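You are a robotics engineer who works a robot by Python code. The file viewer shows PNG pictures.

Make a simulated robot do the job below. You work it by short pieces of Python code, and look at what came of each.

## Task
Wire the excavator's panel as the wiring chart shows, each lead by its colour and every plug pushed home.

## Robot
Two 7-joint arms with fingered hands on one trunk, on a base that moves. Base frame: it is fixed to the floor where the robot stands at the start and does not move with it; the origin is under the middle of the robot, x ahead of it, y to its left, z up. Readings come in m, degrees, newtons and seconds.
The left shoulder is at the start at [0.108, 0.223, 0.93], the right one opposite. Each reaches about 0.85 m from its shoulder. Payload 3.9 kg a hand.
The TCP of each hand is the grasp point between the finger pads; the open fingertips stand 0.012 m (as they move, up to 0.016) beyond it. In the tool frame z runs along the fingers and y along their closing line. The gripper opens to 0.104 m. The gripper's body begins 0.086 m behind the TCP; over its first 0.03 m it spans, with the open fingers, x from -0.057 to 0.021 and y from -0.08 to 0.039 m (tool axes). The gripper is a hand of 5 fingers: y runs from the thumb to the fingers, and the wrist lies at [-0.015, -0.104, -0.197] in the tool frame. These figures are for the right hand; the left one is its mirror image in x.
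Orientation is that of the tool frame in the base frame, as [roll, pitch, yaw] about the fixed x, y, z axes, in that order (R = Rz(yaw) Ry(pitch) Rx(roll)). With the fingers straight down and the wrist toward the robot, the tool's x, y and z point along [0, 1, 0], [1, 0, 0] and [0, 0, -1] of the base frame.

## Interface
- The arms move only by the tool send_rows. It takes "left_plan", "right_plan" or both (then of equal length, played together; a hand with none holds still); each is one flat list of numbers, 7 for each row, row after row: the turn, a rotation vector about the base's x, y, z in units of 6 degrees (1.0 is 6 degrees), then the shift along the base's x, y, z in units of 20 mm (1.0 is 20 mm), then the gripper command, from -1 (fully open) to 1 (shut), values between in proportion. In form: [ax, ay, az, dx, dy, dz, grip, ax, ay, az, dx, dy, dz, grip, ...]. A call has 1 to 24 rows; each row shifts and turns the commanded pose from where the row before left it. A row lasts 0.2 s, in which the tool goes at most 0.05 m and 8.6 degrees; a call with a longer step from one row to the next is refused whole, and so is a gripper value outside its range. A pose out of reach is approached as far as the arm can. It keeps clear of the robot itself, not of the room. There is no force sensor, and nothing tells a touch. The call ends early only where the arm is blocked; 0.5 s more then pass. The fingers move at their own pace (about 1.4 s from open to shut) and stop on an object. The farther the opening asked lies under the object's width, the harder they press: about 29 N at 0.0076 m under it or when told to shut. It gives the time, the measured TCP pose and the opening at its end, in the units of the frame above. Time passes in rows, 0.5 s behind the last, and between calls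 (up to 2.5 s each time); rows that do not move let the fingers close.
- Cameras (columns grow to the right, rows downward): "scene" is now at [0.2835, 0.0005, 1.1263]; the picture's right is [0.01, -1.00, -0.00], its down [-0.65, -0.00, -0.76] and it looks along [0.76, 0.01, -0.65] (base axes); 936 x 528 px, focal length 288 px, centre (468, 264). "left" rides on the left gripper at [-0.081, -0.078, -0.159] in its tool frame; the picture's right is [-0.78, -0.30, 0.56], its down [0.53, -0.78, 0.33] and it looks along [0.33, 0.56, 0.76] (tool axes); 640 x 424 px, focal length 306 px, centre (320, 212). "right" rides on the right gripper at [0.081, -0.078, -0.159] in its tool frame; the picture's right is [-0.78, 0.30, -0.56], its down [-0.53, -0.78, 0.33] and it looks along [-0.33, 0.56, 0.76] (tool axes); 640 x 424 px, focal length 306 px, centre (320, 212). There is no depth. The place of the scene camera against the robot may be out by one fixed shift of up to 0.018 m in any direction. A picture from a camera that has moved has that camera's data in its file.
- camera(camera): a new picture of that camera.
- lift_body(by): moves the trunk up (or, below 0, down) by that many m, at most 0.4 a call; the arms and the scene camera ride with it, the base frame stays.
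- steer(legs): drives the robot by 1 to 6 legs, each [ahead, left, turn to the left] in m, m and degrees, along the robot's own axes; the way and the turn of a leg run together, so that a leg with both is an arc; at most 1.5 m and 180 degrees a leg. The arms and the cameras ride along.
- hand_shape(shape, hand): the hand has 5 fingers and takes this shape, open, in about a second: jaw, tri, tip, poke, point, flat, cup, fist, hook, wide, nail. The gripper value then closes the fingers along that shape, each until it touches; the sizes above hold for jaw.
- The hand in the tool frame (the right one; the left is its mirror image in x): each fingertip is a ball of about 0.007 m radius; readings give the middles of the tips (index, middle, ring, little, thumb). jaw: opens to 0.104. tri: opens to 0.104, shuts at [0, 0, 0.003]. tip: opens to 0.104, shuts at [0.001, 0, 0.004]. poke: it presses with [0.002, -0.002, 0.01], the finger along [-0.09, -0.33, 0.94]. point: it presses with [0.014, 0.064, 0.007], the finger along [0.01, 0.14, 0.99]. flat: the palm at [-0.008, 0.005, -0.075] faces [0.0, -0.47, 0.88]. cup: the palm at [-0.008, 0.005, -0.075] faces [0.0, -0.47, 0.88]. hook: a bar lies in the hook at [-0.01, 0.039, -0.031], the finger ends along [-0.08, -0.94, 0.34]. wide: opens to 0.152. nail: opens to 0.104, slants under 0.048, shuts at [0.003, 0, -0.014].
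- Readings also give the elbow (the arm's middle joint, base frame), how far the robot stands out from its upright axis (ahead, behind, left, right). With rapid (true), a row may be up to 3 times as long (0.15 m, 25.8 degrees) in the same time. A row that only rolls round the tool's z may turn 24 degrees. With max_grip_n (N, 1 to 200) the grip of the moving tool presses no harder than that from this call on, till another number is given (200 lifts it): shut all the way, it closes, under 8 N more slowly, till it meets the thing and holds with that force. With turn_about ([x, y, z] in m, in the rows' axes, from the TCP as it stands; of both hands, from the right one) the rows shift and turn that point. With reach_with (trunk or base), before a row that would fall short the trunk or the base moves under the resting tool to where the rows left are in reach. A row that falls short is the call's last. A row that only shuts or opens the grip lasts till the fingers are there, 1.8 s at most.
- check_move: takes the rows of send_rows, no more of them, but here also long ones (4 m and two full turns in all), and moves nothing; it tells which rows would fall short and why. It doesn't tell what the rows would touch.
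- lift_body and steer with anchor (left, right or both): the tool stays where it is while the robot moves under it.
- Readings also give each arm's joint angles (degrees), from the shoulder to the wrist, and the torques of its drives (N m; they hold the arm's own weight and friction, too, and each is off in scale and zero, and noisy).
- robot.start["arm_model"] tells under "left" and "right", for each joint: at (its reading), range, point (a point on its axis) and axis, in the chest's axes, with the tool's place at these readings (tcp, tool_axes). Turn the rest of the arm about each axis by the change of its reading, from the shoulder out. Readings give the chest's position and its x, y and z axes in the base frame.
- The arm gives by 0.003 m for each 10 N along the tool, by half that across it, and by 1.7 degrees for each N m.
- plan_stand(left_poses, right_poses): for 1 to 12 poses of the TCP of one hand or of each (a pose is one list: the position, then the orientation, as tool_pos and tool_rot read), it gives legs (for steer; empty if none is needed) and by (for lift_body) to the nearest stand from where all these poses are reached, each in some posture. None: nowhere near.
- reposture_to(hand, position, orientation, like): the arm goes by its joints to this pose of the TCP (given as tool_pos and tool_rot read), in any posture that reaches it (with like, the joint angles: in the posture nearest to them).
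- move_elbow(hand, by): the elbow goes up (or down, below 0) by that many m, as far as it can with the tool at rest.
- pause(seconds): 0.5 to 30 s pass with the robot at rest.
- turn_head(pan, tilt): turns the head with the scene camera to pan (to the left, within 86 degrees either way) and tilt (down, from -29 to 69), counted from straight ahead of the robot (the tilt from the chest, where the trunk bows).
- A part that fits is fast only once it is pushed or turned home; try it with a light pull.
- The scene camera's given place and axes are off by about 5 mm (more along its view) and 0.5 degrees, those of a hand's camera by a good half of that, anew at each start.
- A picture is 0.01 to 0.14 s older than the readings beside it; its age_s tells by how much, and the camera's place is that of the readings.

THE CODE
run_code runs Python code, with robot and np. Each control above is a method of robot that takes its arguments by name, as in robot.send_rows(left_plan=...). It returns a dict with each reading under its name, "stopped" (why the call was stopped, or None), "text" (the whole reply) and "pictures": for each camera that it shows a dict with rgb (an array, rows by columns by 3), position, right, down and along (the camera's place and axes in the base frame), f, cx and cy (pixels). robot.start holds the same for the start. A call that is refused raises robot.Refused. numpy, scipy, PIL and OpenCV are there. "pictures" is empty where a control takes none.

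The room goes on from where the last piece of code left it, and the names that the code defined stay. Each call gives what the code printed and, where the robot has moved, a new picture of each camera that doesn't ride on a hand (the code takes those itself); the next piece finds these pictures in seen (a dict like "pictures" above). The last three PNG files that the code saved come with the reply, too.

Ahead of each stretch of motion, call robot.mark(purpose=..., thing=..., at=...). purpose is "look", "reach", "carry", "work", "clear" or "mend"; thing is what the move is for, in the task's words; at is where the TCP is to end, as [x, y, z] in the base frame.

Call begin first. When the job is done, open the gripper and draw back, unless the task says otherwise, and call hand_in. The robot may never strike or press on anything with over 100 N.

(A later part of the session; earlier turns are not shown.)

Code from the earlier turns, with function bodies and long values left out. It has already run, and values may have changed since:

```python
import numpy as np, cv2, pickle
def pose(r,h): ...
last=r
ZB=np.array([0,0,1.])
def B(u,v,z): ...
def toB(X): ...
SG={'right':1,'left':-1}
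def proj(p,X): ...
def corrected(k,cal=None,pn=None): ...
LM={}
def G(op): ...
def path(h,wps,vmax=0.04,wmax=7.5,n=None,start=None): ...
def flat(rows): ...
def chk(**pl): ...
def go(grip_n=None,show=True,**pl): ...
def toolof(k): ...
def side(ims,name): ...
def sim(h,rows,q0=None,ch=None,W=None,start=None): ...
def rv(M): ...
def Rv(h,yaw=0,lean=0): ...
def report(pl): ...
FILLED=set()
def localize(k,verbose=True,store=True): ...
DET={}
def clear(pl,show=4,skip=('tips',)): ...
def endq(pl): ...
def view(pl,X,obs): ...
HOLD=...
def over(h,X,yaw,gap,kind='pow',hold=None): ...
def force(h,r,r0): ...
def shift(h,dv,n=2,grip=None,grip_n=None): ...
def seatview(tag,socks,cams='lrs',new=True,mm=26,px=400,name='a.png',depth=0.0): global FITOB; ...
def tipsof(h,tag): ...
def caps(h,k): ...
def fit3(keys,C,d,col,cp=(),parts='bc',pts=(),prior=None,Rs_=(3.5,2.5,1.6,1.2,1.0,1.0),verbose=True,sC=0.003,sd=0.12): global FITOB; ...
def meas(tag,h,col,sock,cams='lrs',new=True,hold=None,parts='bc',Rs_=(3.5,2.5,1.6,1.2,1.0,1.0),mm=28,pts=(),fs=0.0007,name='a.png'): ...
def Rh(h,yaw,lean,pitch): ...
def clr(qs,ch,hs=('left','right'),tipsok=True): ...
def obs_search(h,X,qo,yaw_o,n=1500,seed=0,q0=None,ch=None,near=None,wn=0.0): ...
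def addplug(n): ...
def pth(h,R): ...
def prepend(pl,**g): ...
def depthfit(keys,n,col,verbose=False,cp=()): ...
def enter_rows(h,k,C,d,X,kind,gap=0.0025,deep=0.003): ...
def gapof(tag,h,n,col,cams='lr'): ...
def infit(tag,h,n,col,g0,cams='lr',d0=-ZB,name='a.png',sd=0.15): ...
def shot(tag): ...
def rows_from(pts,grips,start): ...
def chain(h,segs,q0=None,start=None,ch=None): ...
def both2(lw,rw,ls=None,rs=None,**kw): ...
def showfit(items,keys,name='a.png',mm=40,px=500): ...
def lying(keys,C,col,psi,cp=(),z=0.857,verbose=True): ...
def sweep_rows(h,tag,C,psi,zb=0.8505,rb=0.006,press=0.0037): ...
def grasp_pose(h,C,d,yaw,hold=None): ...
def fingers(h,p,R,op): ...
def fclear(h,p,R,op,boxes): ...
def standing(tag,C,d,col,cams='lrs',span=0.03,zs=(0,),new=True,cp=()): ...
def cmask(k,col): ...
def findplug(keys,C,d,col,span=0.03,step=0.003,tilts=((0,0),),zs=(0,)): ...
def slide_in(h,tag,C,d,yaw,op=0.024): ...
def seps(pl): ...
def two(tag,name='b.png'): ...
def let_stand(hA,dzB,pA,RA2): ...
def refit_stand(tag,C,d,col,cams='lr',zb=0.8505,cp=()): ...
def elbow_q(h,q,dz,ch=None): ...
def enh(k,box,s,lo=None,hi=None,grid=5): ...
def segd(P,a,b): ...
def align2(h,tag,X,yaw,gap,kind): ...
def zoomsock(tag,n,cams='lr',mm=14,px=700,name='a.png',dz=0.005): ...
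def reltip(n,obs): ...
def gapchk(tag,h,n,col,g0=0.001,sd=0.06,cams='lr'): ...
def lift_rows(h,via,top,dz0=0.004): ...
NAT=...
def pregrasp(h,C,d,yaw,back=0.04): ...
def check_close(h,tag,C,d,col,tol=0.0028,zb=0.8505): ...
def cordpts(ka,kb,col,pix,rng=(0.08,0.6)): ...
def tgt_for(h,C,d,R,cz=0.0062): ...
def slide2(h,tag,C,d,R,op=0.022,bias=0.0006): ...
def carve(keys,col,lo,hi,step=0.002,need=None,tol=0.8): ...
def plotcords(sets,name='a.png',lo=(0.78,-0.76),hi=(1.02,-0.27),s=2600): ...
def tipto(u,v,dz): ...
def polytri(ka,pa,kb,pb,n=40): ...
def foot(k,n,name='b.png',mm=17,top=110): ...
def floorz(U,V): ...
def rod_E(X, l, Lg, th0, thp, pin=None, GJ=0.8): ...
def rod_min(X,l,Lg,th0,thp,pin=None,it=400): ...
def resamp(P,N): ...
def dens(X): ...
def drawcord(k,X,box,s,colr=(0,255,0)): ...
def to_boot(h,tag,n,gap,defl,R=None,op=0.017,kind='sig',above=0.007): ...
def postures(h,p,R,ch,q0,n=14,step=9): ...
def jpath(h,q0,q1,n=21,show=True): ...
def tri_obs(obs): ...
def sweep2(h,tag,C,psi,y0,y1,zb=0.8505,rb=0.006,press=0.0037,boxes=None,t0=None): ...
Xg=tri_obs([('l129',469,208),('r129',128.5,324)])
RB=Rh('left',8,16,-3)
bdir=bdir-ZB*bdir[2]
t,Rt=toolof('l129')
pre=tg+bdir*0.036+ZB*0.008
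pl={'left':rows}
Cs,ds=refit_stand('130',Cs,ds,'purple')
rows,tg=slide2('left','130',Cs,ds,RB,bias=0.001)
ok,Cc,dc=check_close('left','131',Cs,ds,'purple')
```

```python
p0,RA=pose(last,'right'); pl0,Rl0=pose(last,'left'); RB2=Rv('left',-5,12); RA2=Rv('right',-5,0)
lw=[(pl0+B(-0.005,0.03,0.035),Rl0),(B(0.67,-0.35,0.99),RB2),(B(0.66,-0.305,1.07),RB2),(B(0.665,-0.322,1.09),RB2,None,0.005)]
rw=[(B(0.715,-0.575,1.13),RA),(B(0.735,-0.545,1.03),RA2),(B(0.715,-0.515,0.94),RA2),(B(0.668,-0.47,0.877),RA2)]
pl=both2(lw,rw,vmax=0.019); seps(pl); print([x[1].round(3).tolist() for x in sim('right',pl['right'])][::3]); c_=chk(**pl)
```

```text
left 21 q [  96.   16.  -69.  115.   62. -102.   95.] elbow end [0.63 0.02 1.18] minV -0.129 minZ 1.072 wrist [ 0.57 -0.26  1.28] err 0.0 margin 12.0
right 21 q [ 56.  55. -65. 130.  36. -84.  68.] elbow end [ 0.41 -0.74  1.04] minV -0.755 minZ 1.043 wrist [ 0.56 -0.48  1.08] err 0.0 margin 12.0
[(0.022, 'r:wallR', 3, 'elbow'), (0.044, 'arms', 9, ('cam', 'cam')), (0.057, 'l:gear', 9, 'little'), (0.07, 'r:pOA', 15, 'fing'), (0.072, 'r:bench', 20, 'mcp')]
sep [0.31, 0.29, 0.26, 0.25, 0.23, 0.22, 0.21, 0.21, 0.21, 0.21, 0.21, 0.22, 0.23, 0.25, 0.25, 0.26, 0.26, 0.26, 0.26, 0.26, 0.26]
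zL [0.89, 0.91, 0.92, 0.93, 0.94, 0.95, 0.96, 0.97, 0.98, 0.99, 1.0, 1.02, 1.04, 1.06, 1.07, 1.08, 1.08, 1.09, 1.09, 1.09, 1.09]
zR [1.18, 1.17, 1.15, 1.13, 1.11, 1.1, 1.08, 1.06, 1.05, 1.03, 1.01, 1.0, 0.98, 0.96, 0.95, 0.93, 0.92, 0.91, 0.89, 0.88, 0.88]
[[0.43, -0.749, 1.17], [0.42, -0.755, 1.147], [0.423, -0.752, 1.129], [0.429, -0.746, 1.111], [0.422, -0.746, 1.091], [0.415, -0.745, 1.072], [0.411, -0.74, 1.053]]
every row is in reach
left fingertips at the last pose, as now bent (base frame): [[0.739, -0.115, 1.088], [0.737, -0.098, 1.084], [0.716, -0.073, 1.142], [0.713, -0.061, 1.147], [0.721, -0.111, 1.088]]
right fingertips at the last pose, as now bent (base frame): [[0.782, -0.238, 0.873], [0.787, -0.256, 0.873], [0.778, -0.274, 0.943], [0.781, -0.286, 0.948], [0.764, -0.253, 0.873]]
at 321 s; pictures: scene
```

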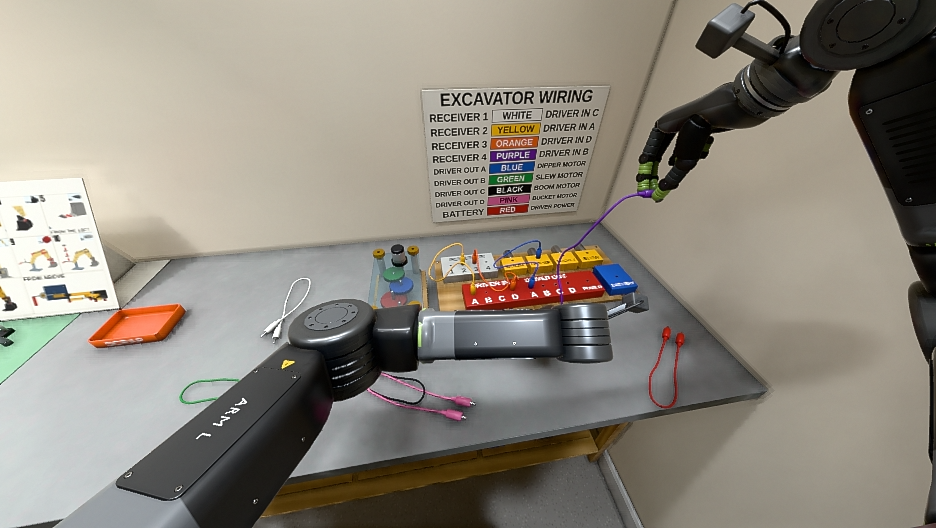

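```python
robot.mark(purpose='carry',thing='purple lead',at=[float(x) for x in lw[-1][0]])
r=go(**pl); print(np.array(r['left_fingertips'])[[0,1,4]].tolist(),np.array(r['right_fingertips'])[[0,1,4]].tolist(),toB(np.array(r['right_elbow'])),r['stands out'])
shot('132'); two('132')
```

```text
t 326.1 stopped None base [0.322, -0.1488, 12.6] chest [0.3087, -0.1531, 1.1574]
  left [0.7307, -0.108, 1.09] [-179.9, 11.8, 102.5] open 0.003 q [99.5, 16.1, -72.3, 115.0, 65.1, -99.2, 97.1] elbow [0.5921, 0.2133, 1.1976]
  right [0.7784, -0.2487, 0.877] [-179.9, 0.1, 102.5] open 0.0028 q [55.8, 55.5, -64.5, 129.8, 36.2, -83.9, 67.7] elbow [0.6113, -0.5771, 1.0436]
[[-0.007, 0.007, 0.0041], [0.0096, 0.0074, 0.0044], [-0.0008, -0.0102, 0.0028]] [[0.0085, 0.0077, 0.0041], [-0.0088, 0.0084, 0.0042], [-0.0011, -0.0141, 0.0035]] [ 0.4108 -0.7335  1.0436] [0.473, 0.382, 0.359, 0.556]
at 326 s; pictures: scene, b.png
```

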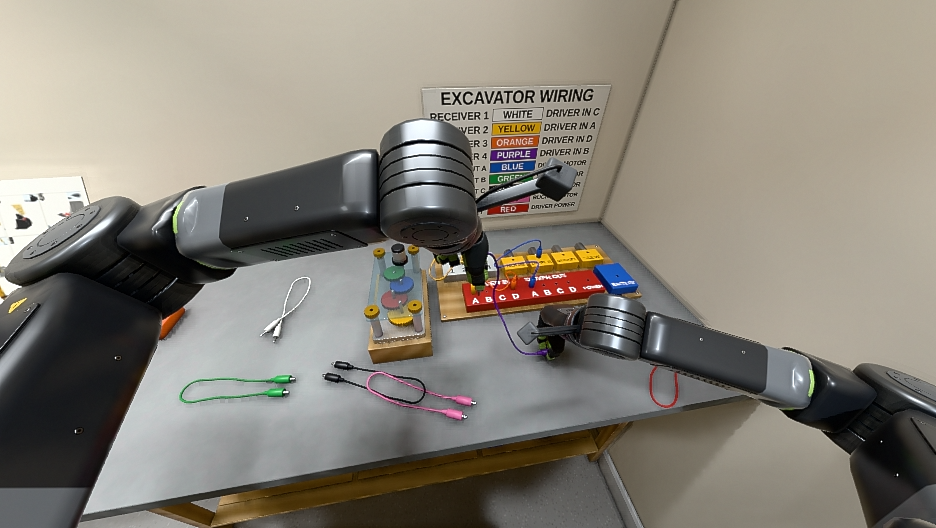

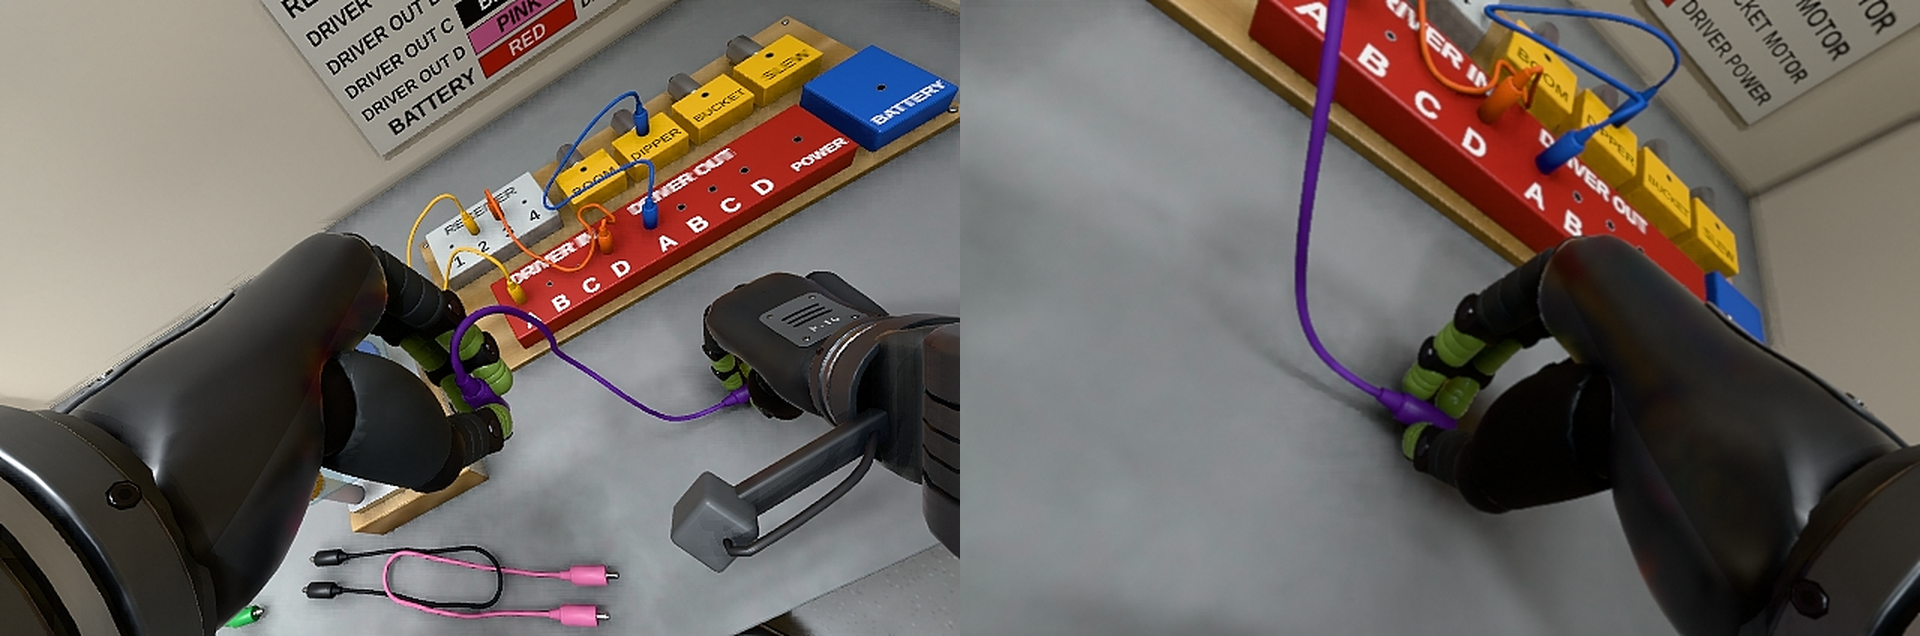

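```python
pl=let_stand('right',0.048,B(0.668,-0.478,0.897),Rv('right',-8,10))
robot.mark(purpose='reach',thing='purple lead, first plug',at=[float(x) for x in B(0.668,-0.42,0.882)])
r=go(**pl); print(np.array(r['left_fingertips'])[[0,1,4]].tolist())
```

```text
left 5 q [ 104.   15.  -68.  111.   70. -102.   94.] elbow end [0.62 0.02 1.23] minV 0.02 minZ 1.202 wrist [ 0.56 -0.26  1.33] err 0.0 margin 13.0
right 5 q [ 54.  62. -59. 131.  43. -74.  71.] elbow end [ 0.38 -0.76  1.06] minV -0.756 minZ 1.043 wrist [ 0.55 -0.51  1.09] err 0.0 margin 13.0
[(0.021, 'r:wallR', 4, 'elbow'), (0.056, 'arms', 0, ('tips', 'cam')), (0.074, 'r:bench', 0, 'mcp'), (0.095, 'r:panel', 0, 'mcp'), (0.106, 'r:pOA', 0, 'fing')]
t 328.8 stopped None base [0.322, -0.1488, 12.6] chest [0.3083, -0.1526, 1.1598]
  left [0.731, -0.1069, 1.1385] [-179.9, 12.2, 102.4] open 0.003 q [106.2, 16.1, -70.8, 111.0, 71.8, -99.1, 95.3] elbow [0.5824, 0.2135, 1.2382]
  right [0.7795, -0.2583, 0.8958] [-180.0, -9.7, 99.4] open 0.0325 q [53.1, 62.2, -59.2, 130.9, 42.2, -74.4, 71.4] elbow [0.5884, -0.609, 1.0583]
[[-0.007, 0.007, 0.0041], [0.0096, 0.0074, 0.0044], [-0.0008, -0.0102, 0.0028]]
at 329 s; pictures: scene
```

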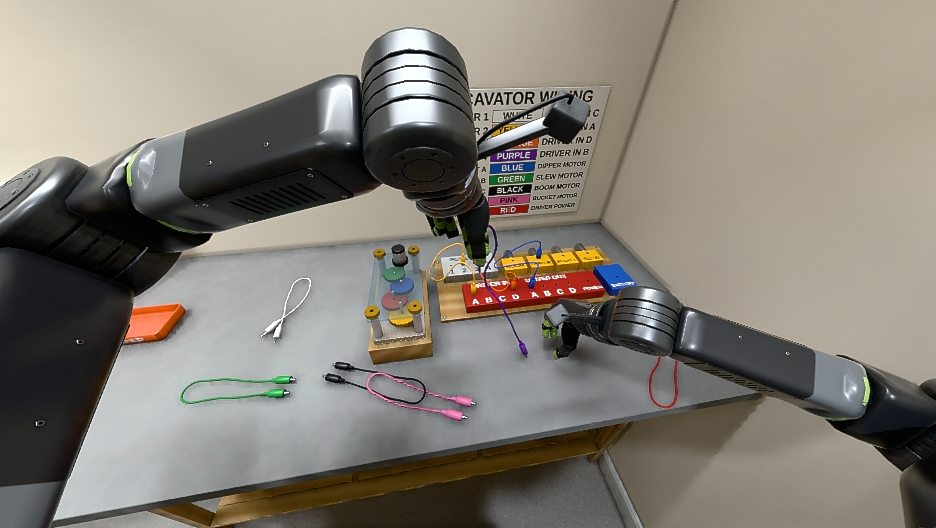

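```python
Cs,ds=standing('133',B(0.668,-0.41,0.8775),-ZB,'purple',cams='lrs',span=0.05); two('133'); print(toB(Cs),toB(ds))
```

```text
coarse 2.61 [ 0.682  -0.414   0.8775] [ 0.   -0.29 -0.96]
fit n [40, 55, 47] rms 0.68 C [ 0.6827 -0.414   0.8748] d [-0.171 -0.316 -0.933] sd mm [0.2  0.08 0.5 ] deg [0.2 0.6]
tip z 0.8494 tilt 21.1
[ 0.6827 -0.414   0.8748] [-0.1713 -0.3163 -0.9331]
at 330 s; pictures: a.png, b.png
```

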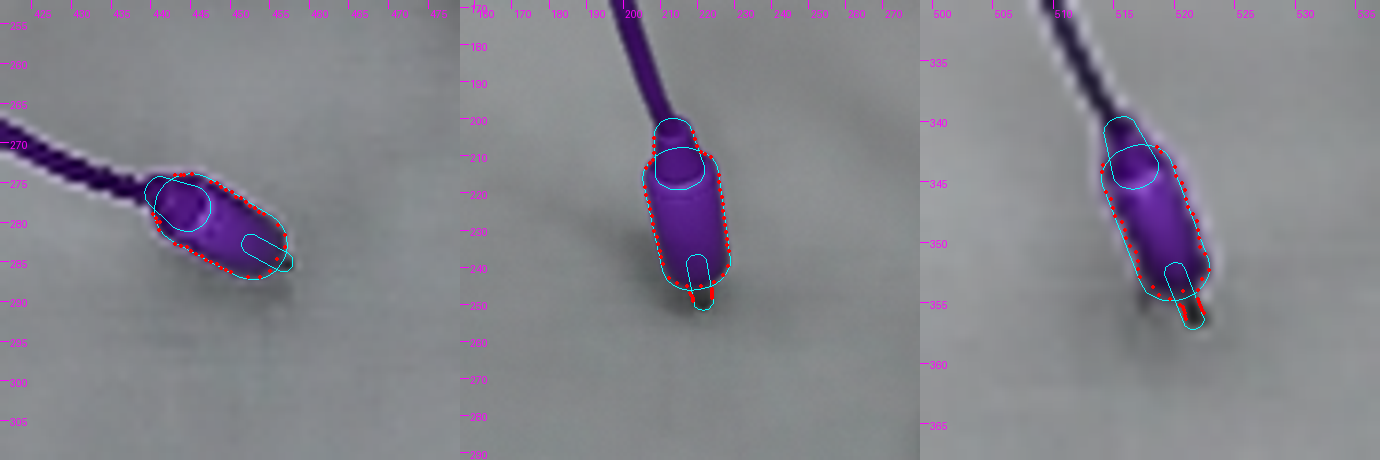

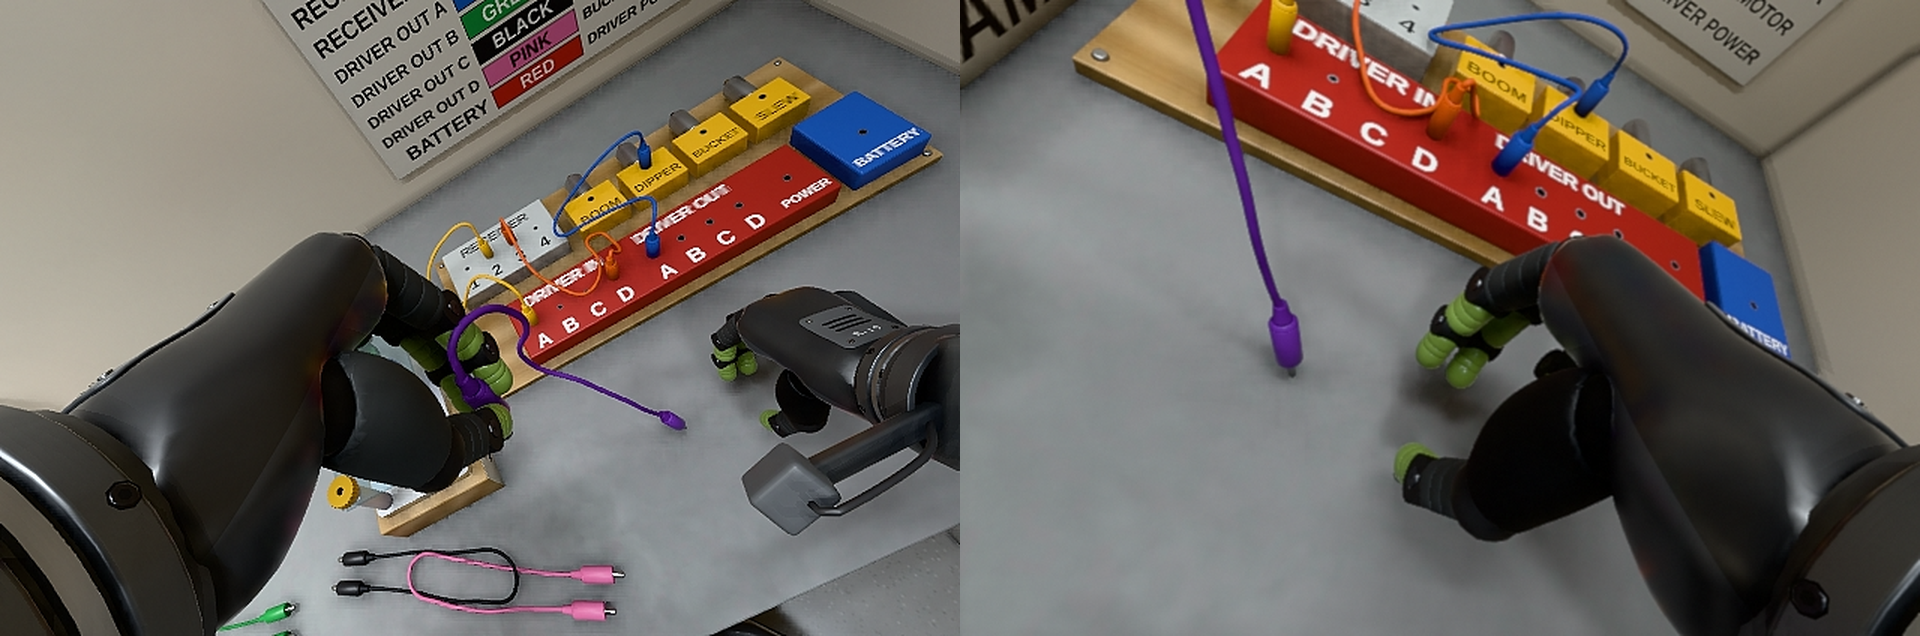

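```python
Cs,ds=refit_stand('133',Cs,ds,'purple',cams='lrs')
_,RA3=grasp_pose('right',Cs,ds,-12,hold=(NAT['right'][0],np.array([-0.27,-0.08,0.96])))
rows,tg=slide2('right','133',Cs,ds,RA3,bias=0.001)
txt=robot.check_move(right_plan=flat(rows))['text']; print(txt[:30])
if txt.startswith('every'):
    r=go(right=rows)
    ok,Cc,dc=check_close('right','134',Cs,ds,'purple'); print(ok)
```

```text
fit n [39, 55, 47] rms 0.69 C [ 0.6826 -0.414   0.8752] d [-0.17  -0.316 -0.933] sd mm [0.17 0.08 0.42] deg [0.2 0.6]
in-hand dir [-0.27 -0.08  0.96]
right 7 q [  61.   38.  -69.  124.   32. -102.   76.] elbow end [ 0.48 -0.67  1.02] minV -0.747 minZ 1.02 wrist [ 0.58 -0.39  1.08] err 0.0 margin 13.0
[(0.03, 'r:wallR', 0, 'elbow'), (0.041, 'arms', 6, ('tips', 'wrist')), (0.074, 'r:bench', 6, 'mcp'), (0.081, 'r:panel', 6, 'mcp')]
every row is in reach
right fi
t 331.6 stopped None base [0.322, -0.1488, 12.6] chest [0.3085, -0.1523, 1.1576]
  right [0.7751, -0.1889, 0.8812] [-178.9, 4.0, 95.3] open 0.0268 q [61.0, 38.4, -69.3, 124.0, 32.0, -101.4, 76.6] elbow [0.6609, -0.493, 1.0235]
coarse 0.94 [ 0.6856 -0.413   0.8752] [-0.17 -0.32 -0.93]
fit n [19] rms 0.29 C [ 0.6841 -0.4121  0.8759] d [-0.158 -0.367 -0.917] sd mm [0.41 0.37 0.65] deg [0.8 1. ]
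at the fingertips [0.3 1.1] centre z 0.0061 [-0.33 -0.06  0.94]
t 332.9 stopped None base [0.322, -0.1488, 12.6] chest [0.3085, -0.1523, 1.1576]
  right [0.775, -0.1893, 0.881] [-179.0, 4.4, 95.2] open 0.0058 q [61.1, 38.2, -69.5, 123.9, 31.9, -101.8, 76.5] elbow [0.6628, -0.4924, 1.0184]
[[0.0084, 0.0106, 0.004], [-0.0096, 0.0085, 0.0044], [0.0001, -0.0098, 0.0026]]
True
at 333 s; pictures: scene, a.png
```

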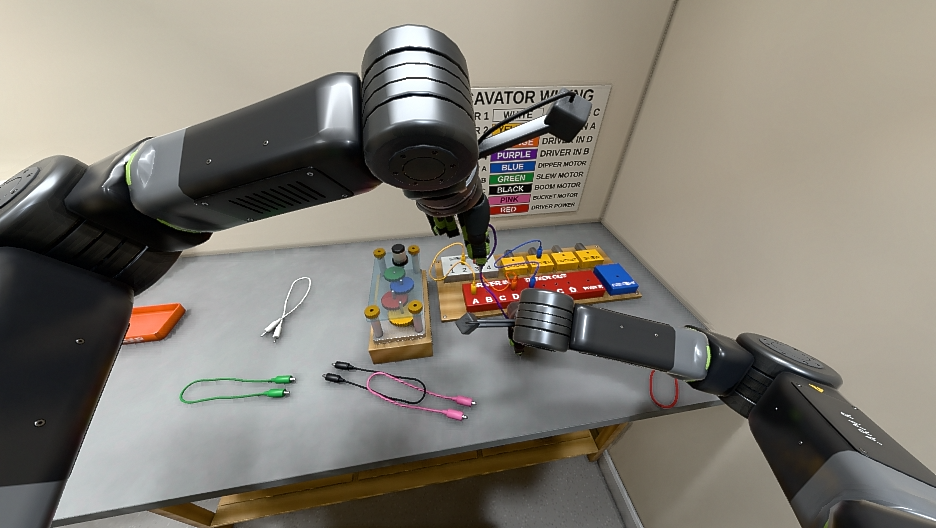

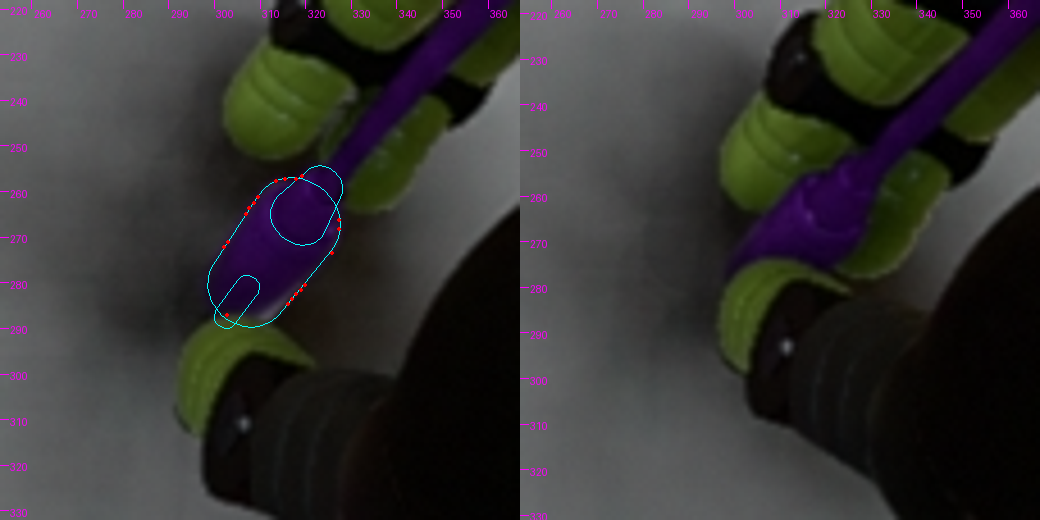

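```python
HOLD['right']=(np.array([0.0,0.002,0.006]),np.array([-0.28,-0.1,0.955])); HOLD['left']=(np.array([0.0,0.002,0.005]),np.array([0.3,-0.12,0.945]))
_,_,HR=meas('135','right','purple',None,cams='rl',name='a.png')
_,_,HL=meas('135','left','purple',None,cams='ls',new=False,name='b.png')
HOLD['right'],HOLD['left']=HR,HL
p0,R0=toolof('r135'); pl0,Rl0=toolof('l135')
pR,RR_=over('right',LM['R4'],0,0.007,'sig')
rw=[(p0+B(0.015,-0.025,0.045),Rh('right',-8,5,0),None,0.02),(B(0.80,-0.43,0.975),RR_),(pR+B(-0.035,0.0,0.04),RR_),(pR,RR_,None,0.018)]
for x in ([0.765,-0.365,0.93,-5,5,30],[0.76,-0.355,0.925,-10,5,28]):
    pO,RO=B(*x[:3]),Rh('left',*x[3:])
    lw=[(pl0+B(0.0,0.01,-0.005),Rl0,None,0.003),(B(0.69,-0.33,1.05),Rh('left',-8,5,12)),(pO,RO,None,0.025)]
    pl=both2(lw,rw,(pl0,Rl0),(p0,R0),vmax=0.03); view(pl,LM['R4']+ZB*0.008,'left')
seps(pl)
```

```text
l135 12 marks rms 0.11 pn [ 0.9  0.2 -0.8] [-0.05 -0.02  0.13]
r135 3 marks rms 0.1 pn [-0.7  0.5 -0. ] [-0.05 -0.02 -0.01]
s135 13 marks rms 0.13 pn [-0.3 -0.2 -0.1] [-0.01 -0.02 -0.01]
fit n [18, 3] rms 0.49 C [ 0.685  -0.412   0.8752] d [-0.234 -0.243 -0.942] sd mm [0.3  0.39 0.94] deg [2.3 1. ]
in tool [0.0001 0.0017 0.0061] [-0.213 -0.16   0.964] finger dist [11.1 12.  12. ]
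fit n [22, 3] rms 0.95 C [ 0.6663 -0.3216  1.1344] d [-0.105 -0.01  -0.994] sd mm [0.34 0.27 0.52] deg [1.1 2.1]
in tool [0.0009 0.0007 0.0031] [ 0.194 -0.103  0.976] finger dist [10.1 10.8 11. ]
left 15 q [  89.    6. -106.  105.   15.  -89.  111.] elbow end [ 0.63 -0.03  1.13] minV -0.03 minZ 1.129 wrist [ 0.58 -0.32  1.05] err 0.0 margin 16.0
right 15 q [ 71.  24. -60.  67.  48. -55.  37.] elbow end [ 0.54 -0.6   1.05] minV -0.715 minZ 1.025 wrist [ 0.81 -0.47  1.1 ] err 0.0 margin 15.0
[(0.007, 'arms', 7, ('mcp', 'cam')), (0.009, 'r:pR3', 14, 'tips'), (0.03, 'r:pID', 8, 'tips'), (0.041, 'r:pR2', 14, 'tips'), (0.049, 'l:pIA', 14, 'fing')]
left cam sees at [356. 175.] dist 0.377 elev 22.0 az 1 [(0.028, 'r:thumb'), (0.03, 'l:fing'), (0.04, 'l:mcp')]
head [(0.017, 'l:mcp'), (0.017, 'r:thumb'), (0.029, 'l:fing')]
left 15 q [  88.   11. -106.  108.   14.  -84.  107.] elbow end [ 0.63 -0.    1.13] minV -0.002 minZ 1.125 wrist [ 0.58 -0.29  1.05] err 0.0 margin 16.0
right 15 q [ 71.  24. -60.  67.  48. -55.  37.] elbow end [ 0.54 -0.6   1.05] minV -0.715 minZ 1.025 wrist [ 0.81 -0.47  1.1 ] err 0.0 margin 15.0
[(0.007, 'arms', 7, ('mcp', 'cam')), (0.009, 'r:pR3', 14, 'tips'), (0.03, 'r:pID', 8, 'tips'), (0.041, 'r:pR2', 14, 'tips'), (0.042, 'l:gear', 12, 'little')]
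left cam sees at [344. 168.] dist 0.382 elev 22.0 az -2 [(0.026, 'l:fing'), (0.029, 'r:thumb'), (0.035, 'l:mcp')]
head [(0.017, 'r:thumb'), (0.025, 'l:mcp'), (0.032, 'r:thenar')]
sep [0.27, 0.26, 0.25, 0.24, 0.23, 0.21, 0.19, 0.18, 0.18, 0.19, 0.2, 0.2, 0.2, 0.2, 0.2]
zL [1.14, 1.14, 1.14, 1.13, 1.13, 1.11, 1.08, 1.05, 1.03, 1.01, 0.99, 0.97, 0.95, 0.93, 0.93]
zR [0.89, 0.91, 0.92, 0.94, 0.95, 0.97, 0.97, 0.97, 0.97, 0.97, 0.97, 0.96, 0.95, 0.93, 0.93]
at 333 s; pictures: a.png, b.png
```

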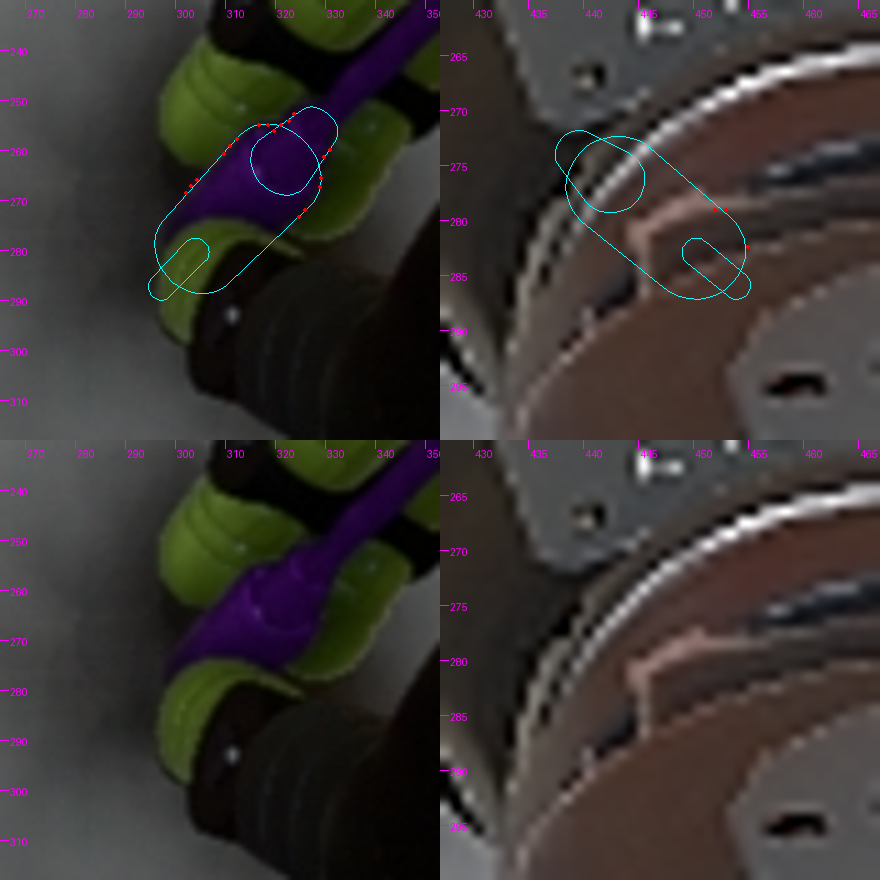

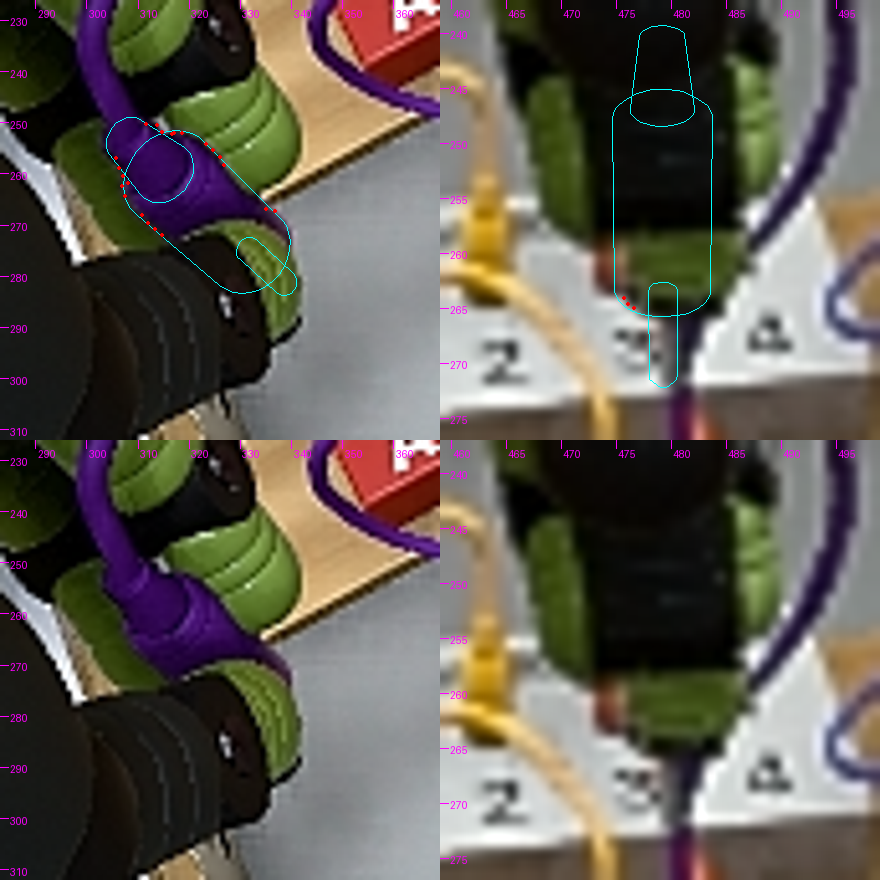

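```python
rw=[(p0+B(0.015,-0.03,0.045),Rh('right',-6,6,0),None,0.022),(B(0.80,-0.445,0.975),RR_),(pR+B(-0.035,-0.002,0.04),RR_),(pR,RR_,None,0.016)]
pO,RO=B(0.765,-0.362,0.93),Rh('left',-5,5,30)
lw=[(pl0+B(-0.005,0.015,-0.005),Rl0,None,0.0035),(B(0.675,-0.305,1.05),Rh('left',-8,8,12)),(pO,RO,None,0.028)]
pl=both2(lw,rw,(pl0,Rl0),(p0,R0),vmax=0.03); seps(pl)
txt=robot.check_move(left_plan=flat(pl['left']),right_plan=flat(pl['right']))['text']; print(txt[:30])
```

```text
left 15 q [  88.    7. -105.  105.   14.  -89.  110.] elbow end [ 0.63 -0.03  1.12] minV -0.025 minZ 1.123 wrist [ 0.58 -0.31  1.05] err 0.0 margin 15.0
right 15 q [ 71.  24. -60.  67.  48. -55.  37.] elbow end [ 0.54 -0.6   1.05] minV -0.722 minZ 1.026 wrist [ 0.81 -0.47  1.1 ] err 0.0 margin 16.0
[(0.009, 'r:pR3', 14, 'tips'), (0.026, 'r:pID', 7, 'tips'), (0.027, 'arms', 2, ('tips', 'cam')), (0.03, 'l:gear', 11, 'little'), (0.041, 'r:pR2', 14, 'tips')]
sep [0.27, 0.26, 0.25, 0.24, 0.24, 0.24, 0.23, 0.23, 0.23, 0.23, 0.23, 0.22, 0.21, 0.2, 0.19]
zL [1.14, 1.14, 1.14, 1.14, 1.13, 1.13, 1.1, 1.06, 1.04, 1.01, 0.99, 0.97, 0.95, 0.94, 0.93]
zR [0.89, 0.91, 0.92, 0.94, 0.96, 0.97, 0.97, 0.97, 0.97, 0.97, 0.97, 0.96, 0.95, 0.93, 0.93]
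every row is in reach
left fin
at 333 s; pictures: scene
```

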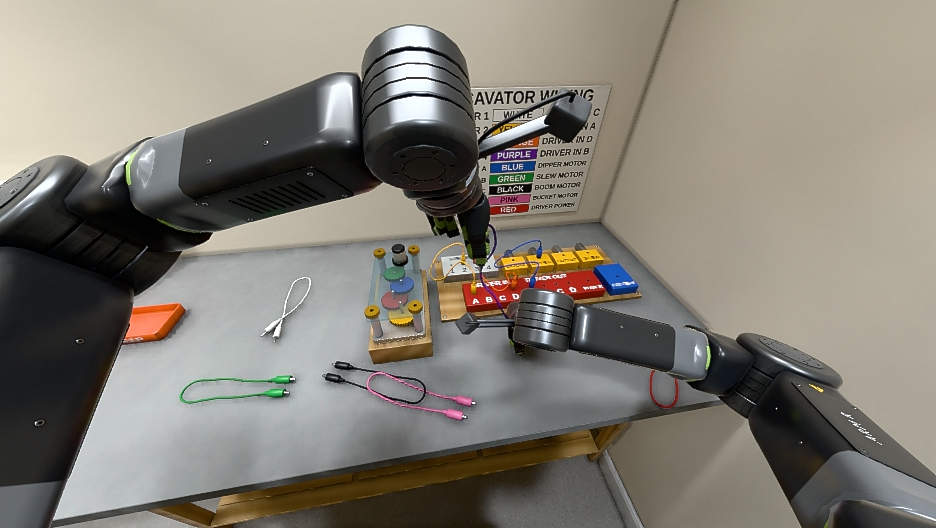

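```python
rw[1]=(B(0.80,-0.44,0.985),RR_)
pl=both2(lw,rw,(pl0,Rl0),(p0,R0),vmax=0.03)
robot.mark(purpose='carry',thing='purple lead plug to RECEIVER 4',at=pR.tolist())
r=go(**pl)
C,d,H=meas('136','right','purple','R4',cams='lr'); two('136')
```

```text
left 15 q [  88.    7. -105.  105.   14.  -89.  110.] elbow end [ 0.63 -0.03  1.12] minV -0.025 minZ 1.123 wrist [ 0.58 -0.31  1.05] err 0.0 margin 15.0
right 15 q [ 71.  24. -60.  67.  48. -55.  37.] elbow end [ 0.54 -0.6   1.05] minV -0.722 minZ 1.026 wrist [ 0.81 -0.47  1.1 ] err 0.0 margin 16.0
[(0.009, 'r:pR3', 14, 'tips'), (0.027, 'arms', 2, ('tips', 'cam')), (0.03, 'l:gear', 11, 'little'), (0.035, 'r:pID', 8, 'tips'), (0.041, 'r:pR2', 14, 'tips')]
t 336.5 stopped None base [0.322, -0.1488, 12.6] chest [0.3093, -0.1523, 1.157]
  left [0.8374, -0.116, 0.9302] [149.8, 4.1, 99.9] open 0.0031 q [88.3, 7.1, -105.2, 105.3, 14.3, -89.8, 109.4] elbow [0.6094, 0.1665, 1.1245]
  right [1.0265, -0.11, 0.9268] [170.9, -12.4, 109.2] open 0.0037 q [70.9, 24.2, -58.7, 67.7, 47.7, -55.8, 37.0] elbow [0.7012, -0.4131, 1.0522]
l136 7 marks rms 0.09 pn [ 0.2  0.3 -0.5] [-0.09 -0.03  0.05]
r136 2 marks rms 0.08 pn [-0.   0.   0.4] [-0.01 -0.01  0.03]
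s136 7 marks rms 0.16 pn [-0.  0. -0.] [-0.02  0.02  0.01]
predicted tip-socket mm [-0.9 -0.6  6.5] d [-0.006  0.003 -1.   ]
fit n [8, 23] rms 0.7 C [ 0.948  -0.4102  0.9218] d [ 0.037  0.009 -0.999] sd mm [0.31 0.06 0.31] deg [0.8 0.5]
in tool [0.001  0.0011 0.0047] [-0.208 -0.118  0.971] finger dist [11.3 11.3 10.5]
tip-socket mm [-0.6  0.   8.1] centre-socket [-1.6 -0.2 35.2]
at 337 s; pictures: scene, a.png, b.png
```

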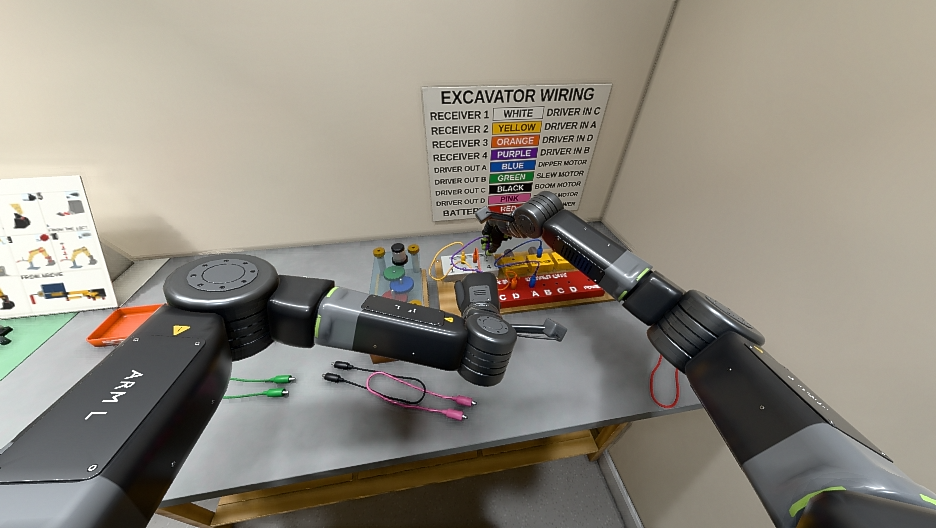

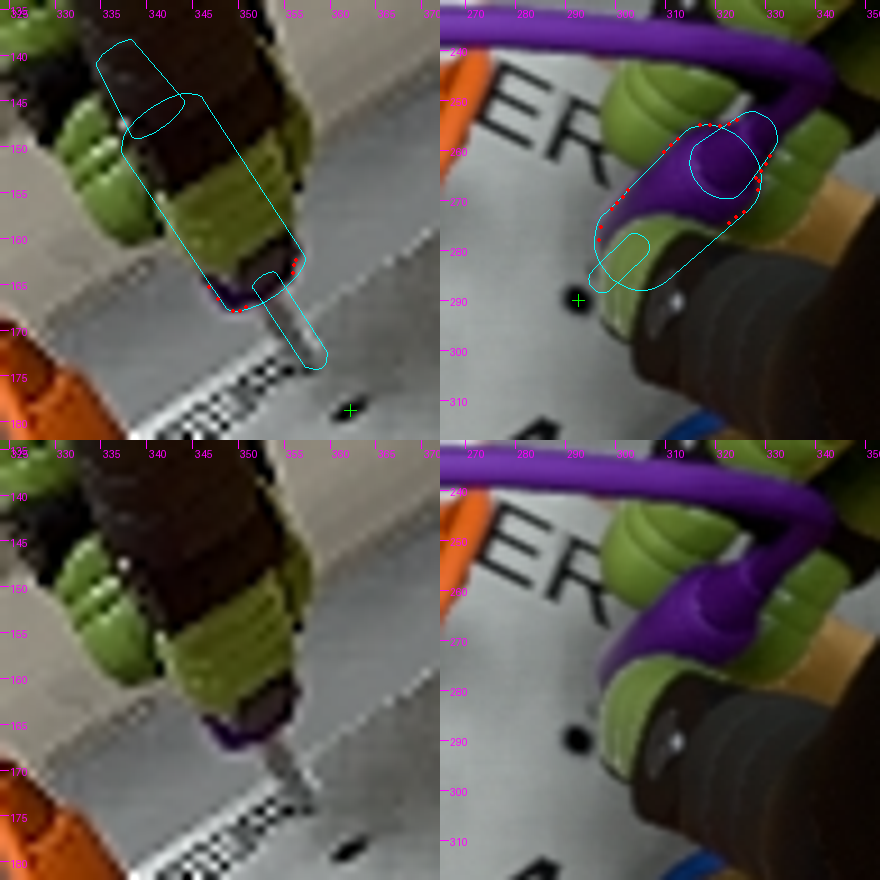

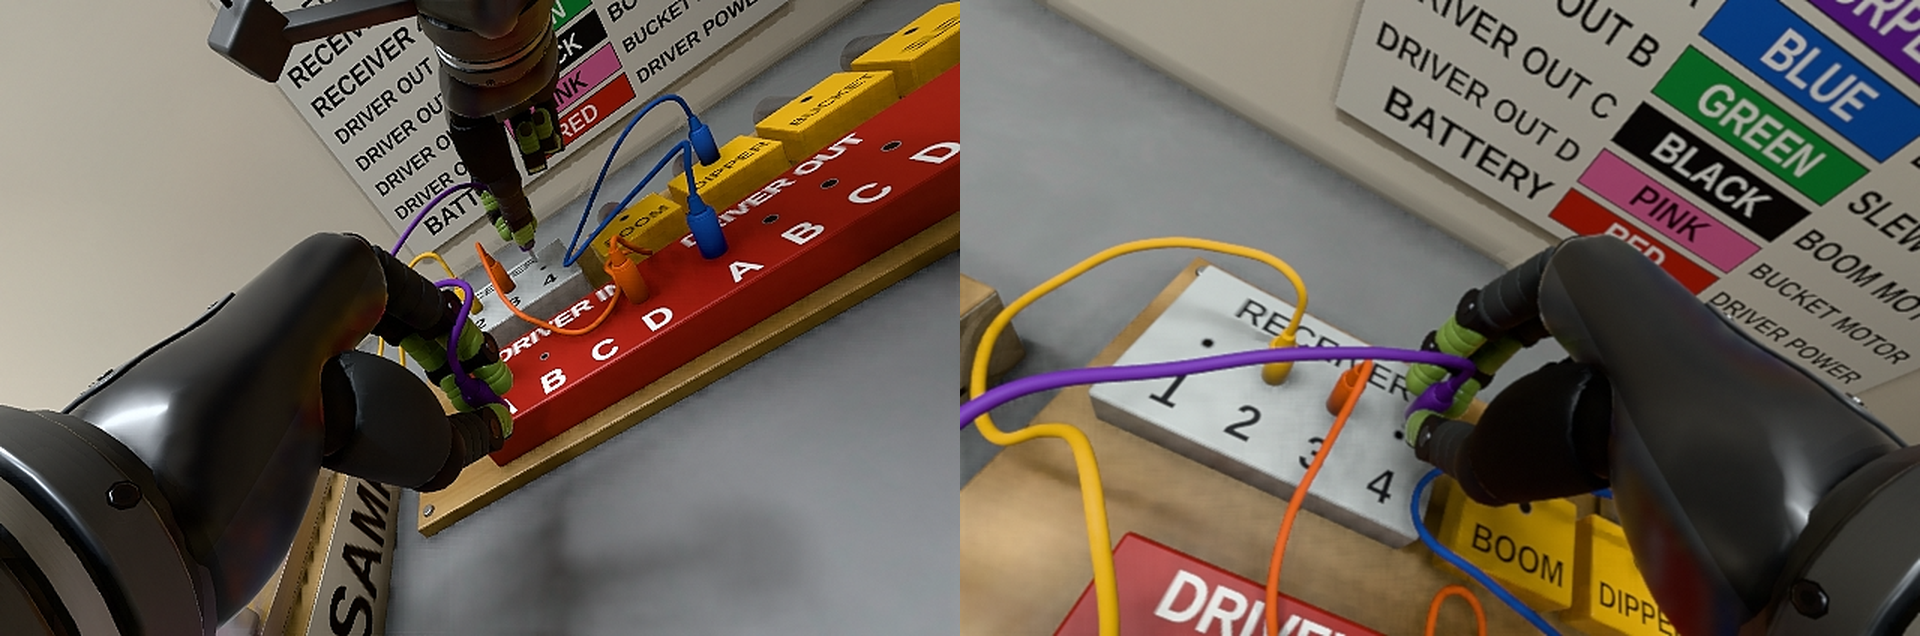

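```python
zoomsock('136','R4',mm=16)
for k in ('l136','r136'): print(k,proj(corrected(k),C+d*0.0272).round(1),proj(corrected(k),LM['R4']).round(1),DET.get(k,{}).get('R4'))
```

```text
l136 [358.9 173.8] [362.2 178.8] (np.float64(362.24063057703745), np.float64(178.74033313503867))
r136 [296.6 286.6] [292.8 290.1] (np.float64(292.72229299363056), np.float64(290.10821656050956))
at 337 s; pictures: a.png
```

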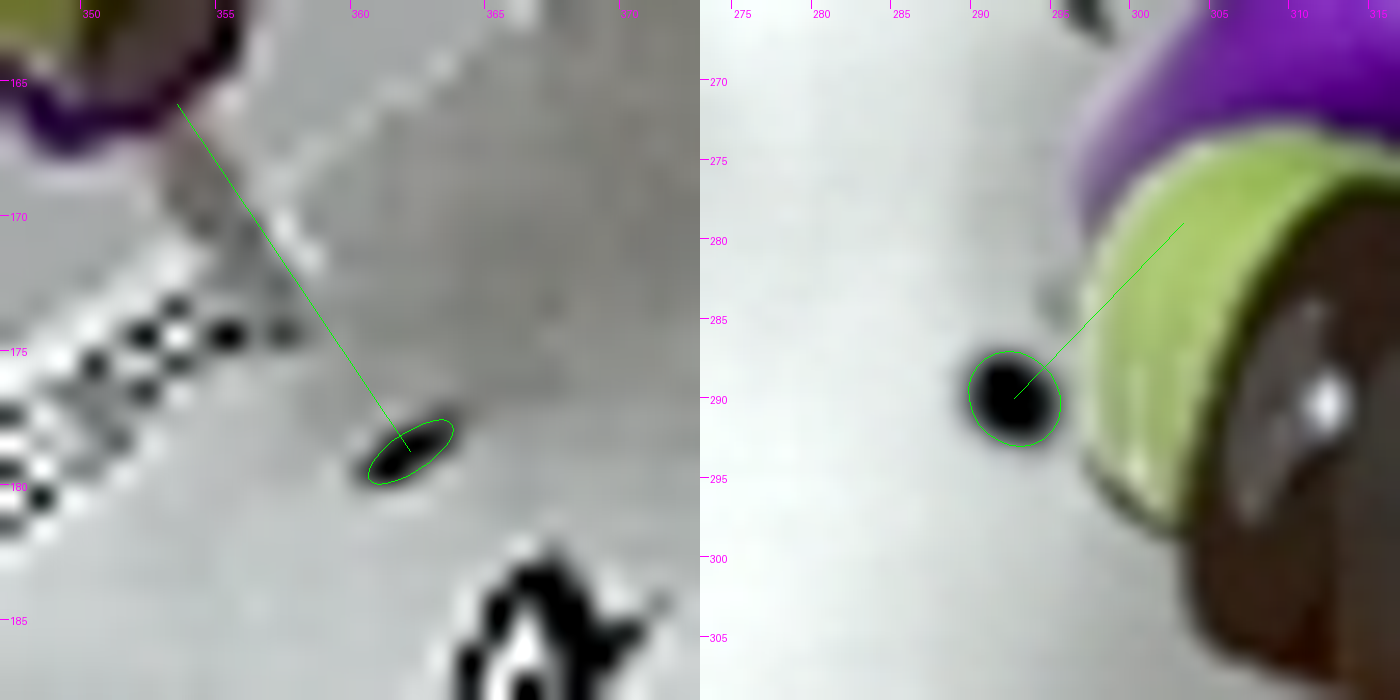

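```python
x=reltip('R4',[('l136',357.9,174.1),('r136',295.9,285.4)])
tip=LM['R4']+B(*x)/1000; HOLD['right']=H
dm=(d-ZB*0.5); dm/=np.linalg.norm(dm)
rows,pn=enter_rows('right','136',tip-dm*0.0272,dm,LM['R4'],'sig',gap=0.0025,deep=0.004)
robot.mark(purpose='work',thing='purple lead plug into RECEIVER 4',at=(pn-ZB*0.018).tolist())
r0=last; r=go(right=rows); print(force('right',r,r0))
C,d,H=meas('137','right','purple','R4',cams='lr')
```

```text
l136 socket det-model [-0.01 -0.05]
r136 socket det-model [-0.07  0.05]
offset mm [-0.1  0.9  8.4] res px [ 0.16 -0.21 -0.16 -0.03]
turn 1.5 shift mm [ 0.9 -0.7 -5.8]
t 338.7 stopped None base [0.322, -0.1488, 12.6] chest [0.3088, -0.1522, 1.157]
  right [1.0288, -0.1109, 0.9152] [171.9, -12.4, 109.1] open 0.0038 q [70.6, 23.3, -58.9, 65.5, 48.2, -55.3, 35.8] elbow [0.6987, -0.4086, 1.0478]
(array([-3.6, -1.5,  2.5]), array([-0.59, -0.98, -0.74, -0.65,  0.07, -0.03, -0.11]))
l137 6 marks rms 0.1 pn [ 0.4  0.3 -0.4] [-0.12  0.02  0.05]
r137 2 marks rms 0.2 pn [-1.9 -1.   1.4] [-0.06  0.02  0.02]
s137 6 marks rms 0.06 pn [-0.2  0.   0.1] [-0.03  0.    0.01]
predicted tip-socket mm [-1.  -1.6 -1. ] d [ 0.02   0.004 -1.   ]
fit n [9, 23] rms 0.91 C [ 0.9477 -0.412   0.9109] d [-0.238  0.087 -0.967] sd mm [0.27 0.06 0.29] deg [1.1 0.3]
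in tool [0.0002 0.0005 0.0063] [-0.113 -0.368  0.923] finger dist [11.3 10.3 10.2]
tip-socket mm [-8.4  0.4 -1.9] centre-socket [-1.9 -2.  24.4]
at 339 s; pictures: scene, a.png
```

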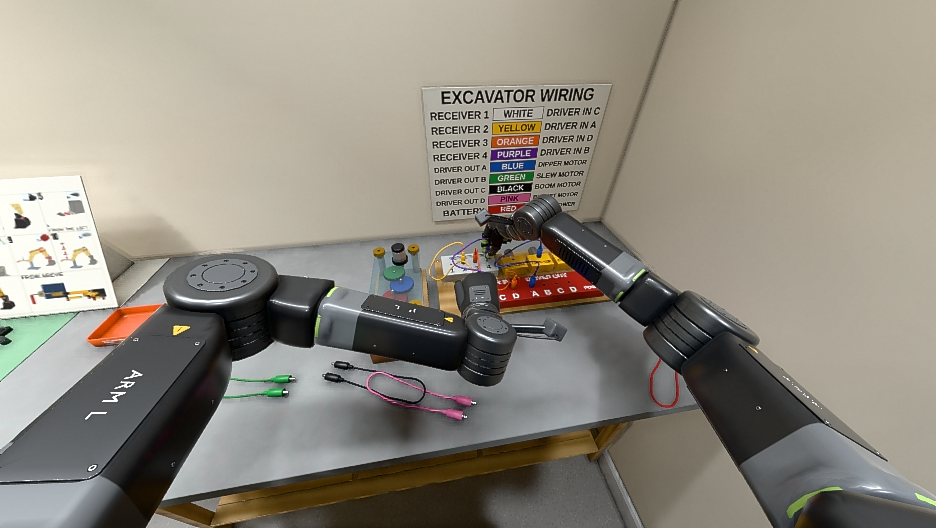

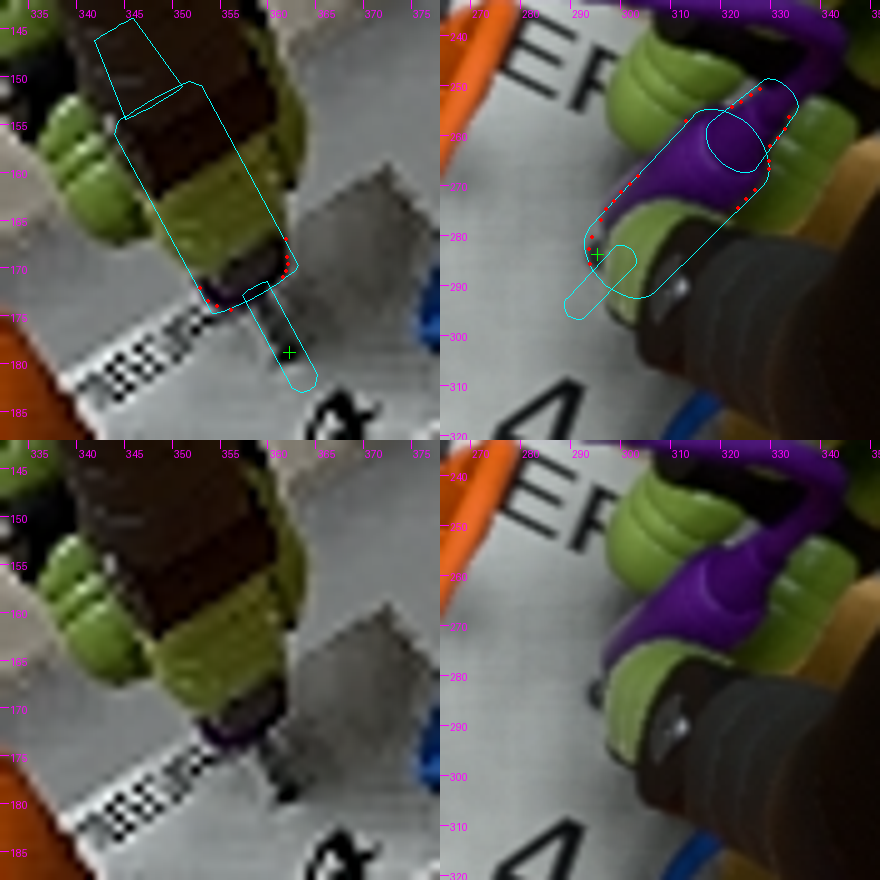

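```python
FILLED.add('R4'); localize('r137'); localize('l137'); print(toB(toolof('r137')[0]-toolof('r136')[0])*1000, toB(pose(last,'right')[0]-pose(r0,'right')[0])*1000, last['right_fingertips'][:2],last['right_fingertips'][4])
C,d=infit('137','right','R4','purple',0.0105,sd=0.05,name='b.png')
side([enh('r136',(280,240,345,305),9),enh('r137',(280,240,345,305),9),enh('l137',(345,160,372,187),21.6)],'a.png')
```

```text
r137 1 marks rms 0.06 pn [-1.  -0.2 -0.5] [-0.02  0.06  0.02]
l137 6 marks rms 0.1 pn [ 0.3  0.2 -0.4] [-0.07 -0.01  0.05]
[  1.1444  -0.7879 -10.9615] [  1.9256  -1.5466 -11.6   ] [[0.0099, 0.0089, 0.0038], [-0.0082, 0.0072, 0.0028]] [-0.0003, -0.0092, 0.0032]
fit n [9, 23] rms 0.95 C [ 0.9499 -0.4114  0.9101] d [-0.034  0.022 -0.999] sd mm [0.26 0.07 0.3 ] deg [0.6 0.4]
R4 gap mm 10.63 centre off [ 0.3 -1.4]
at 339 s; pictures: b.png, a.png
```

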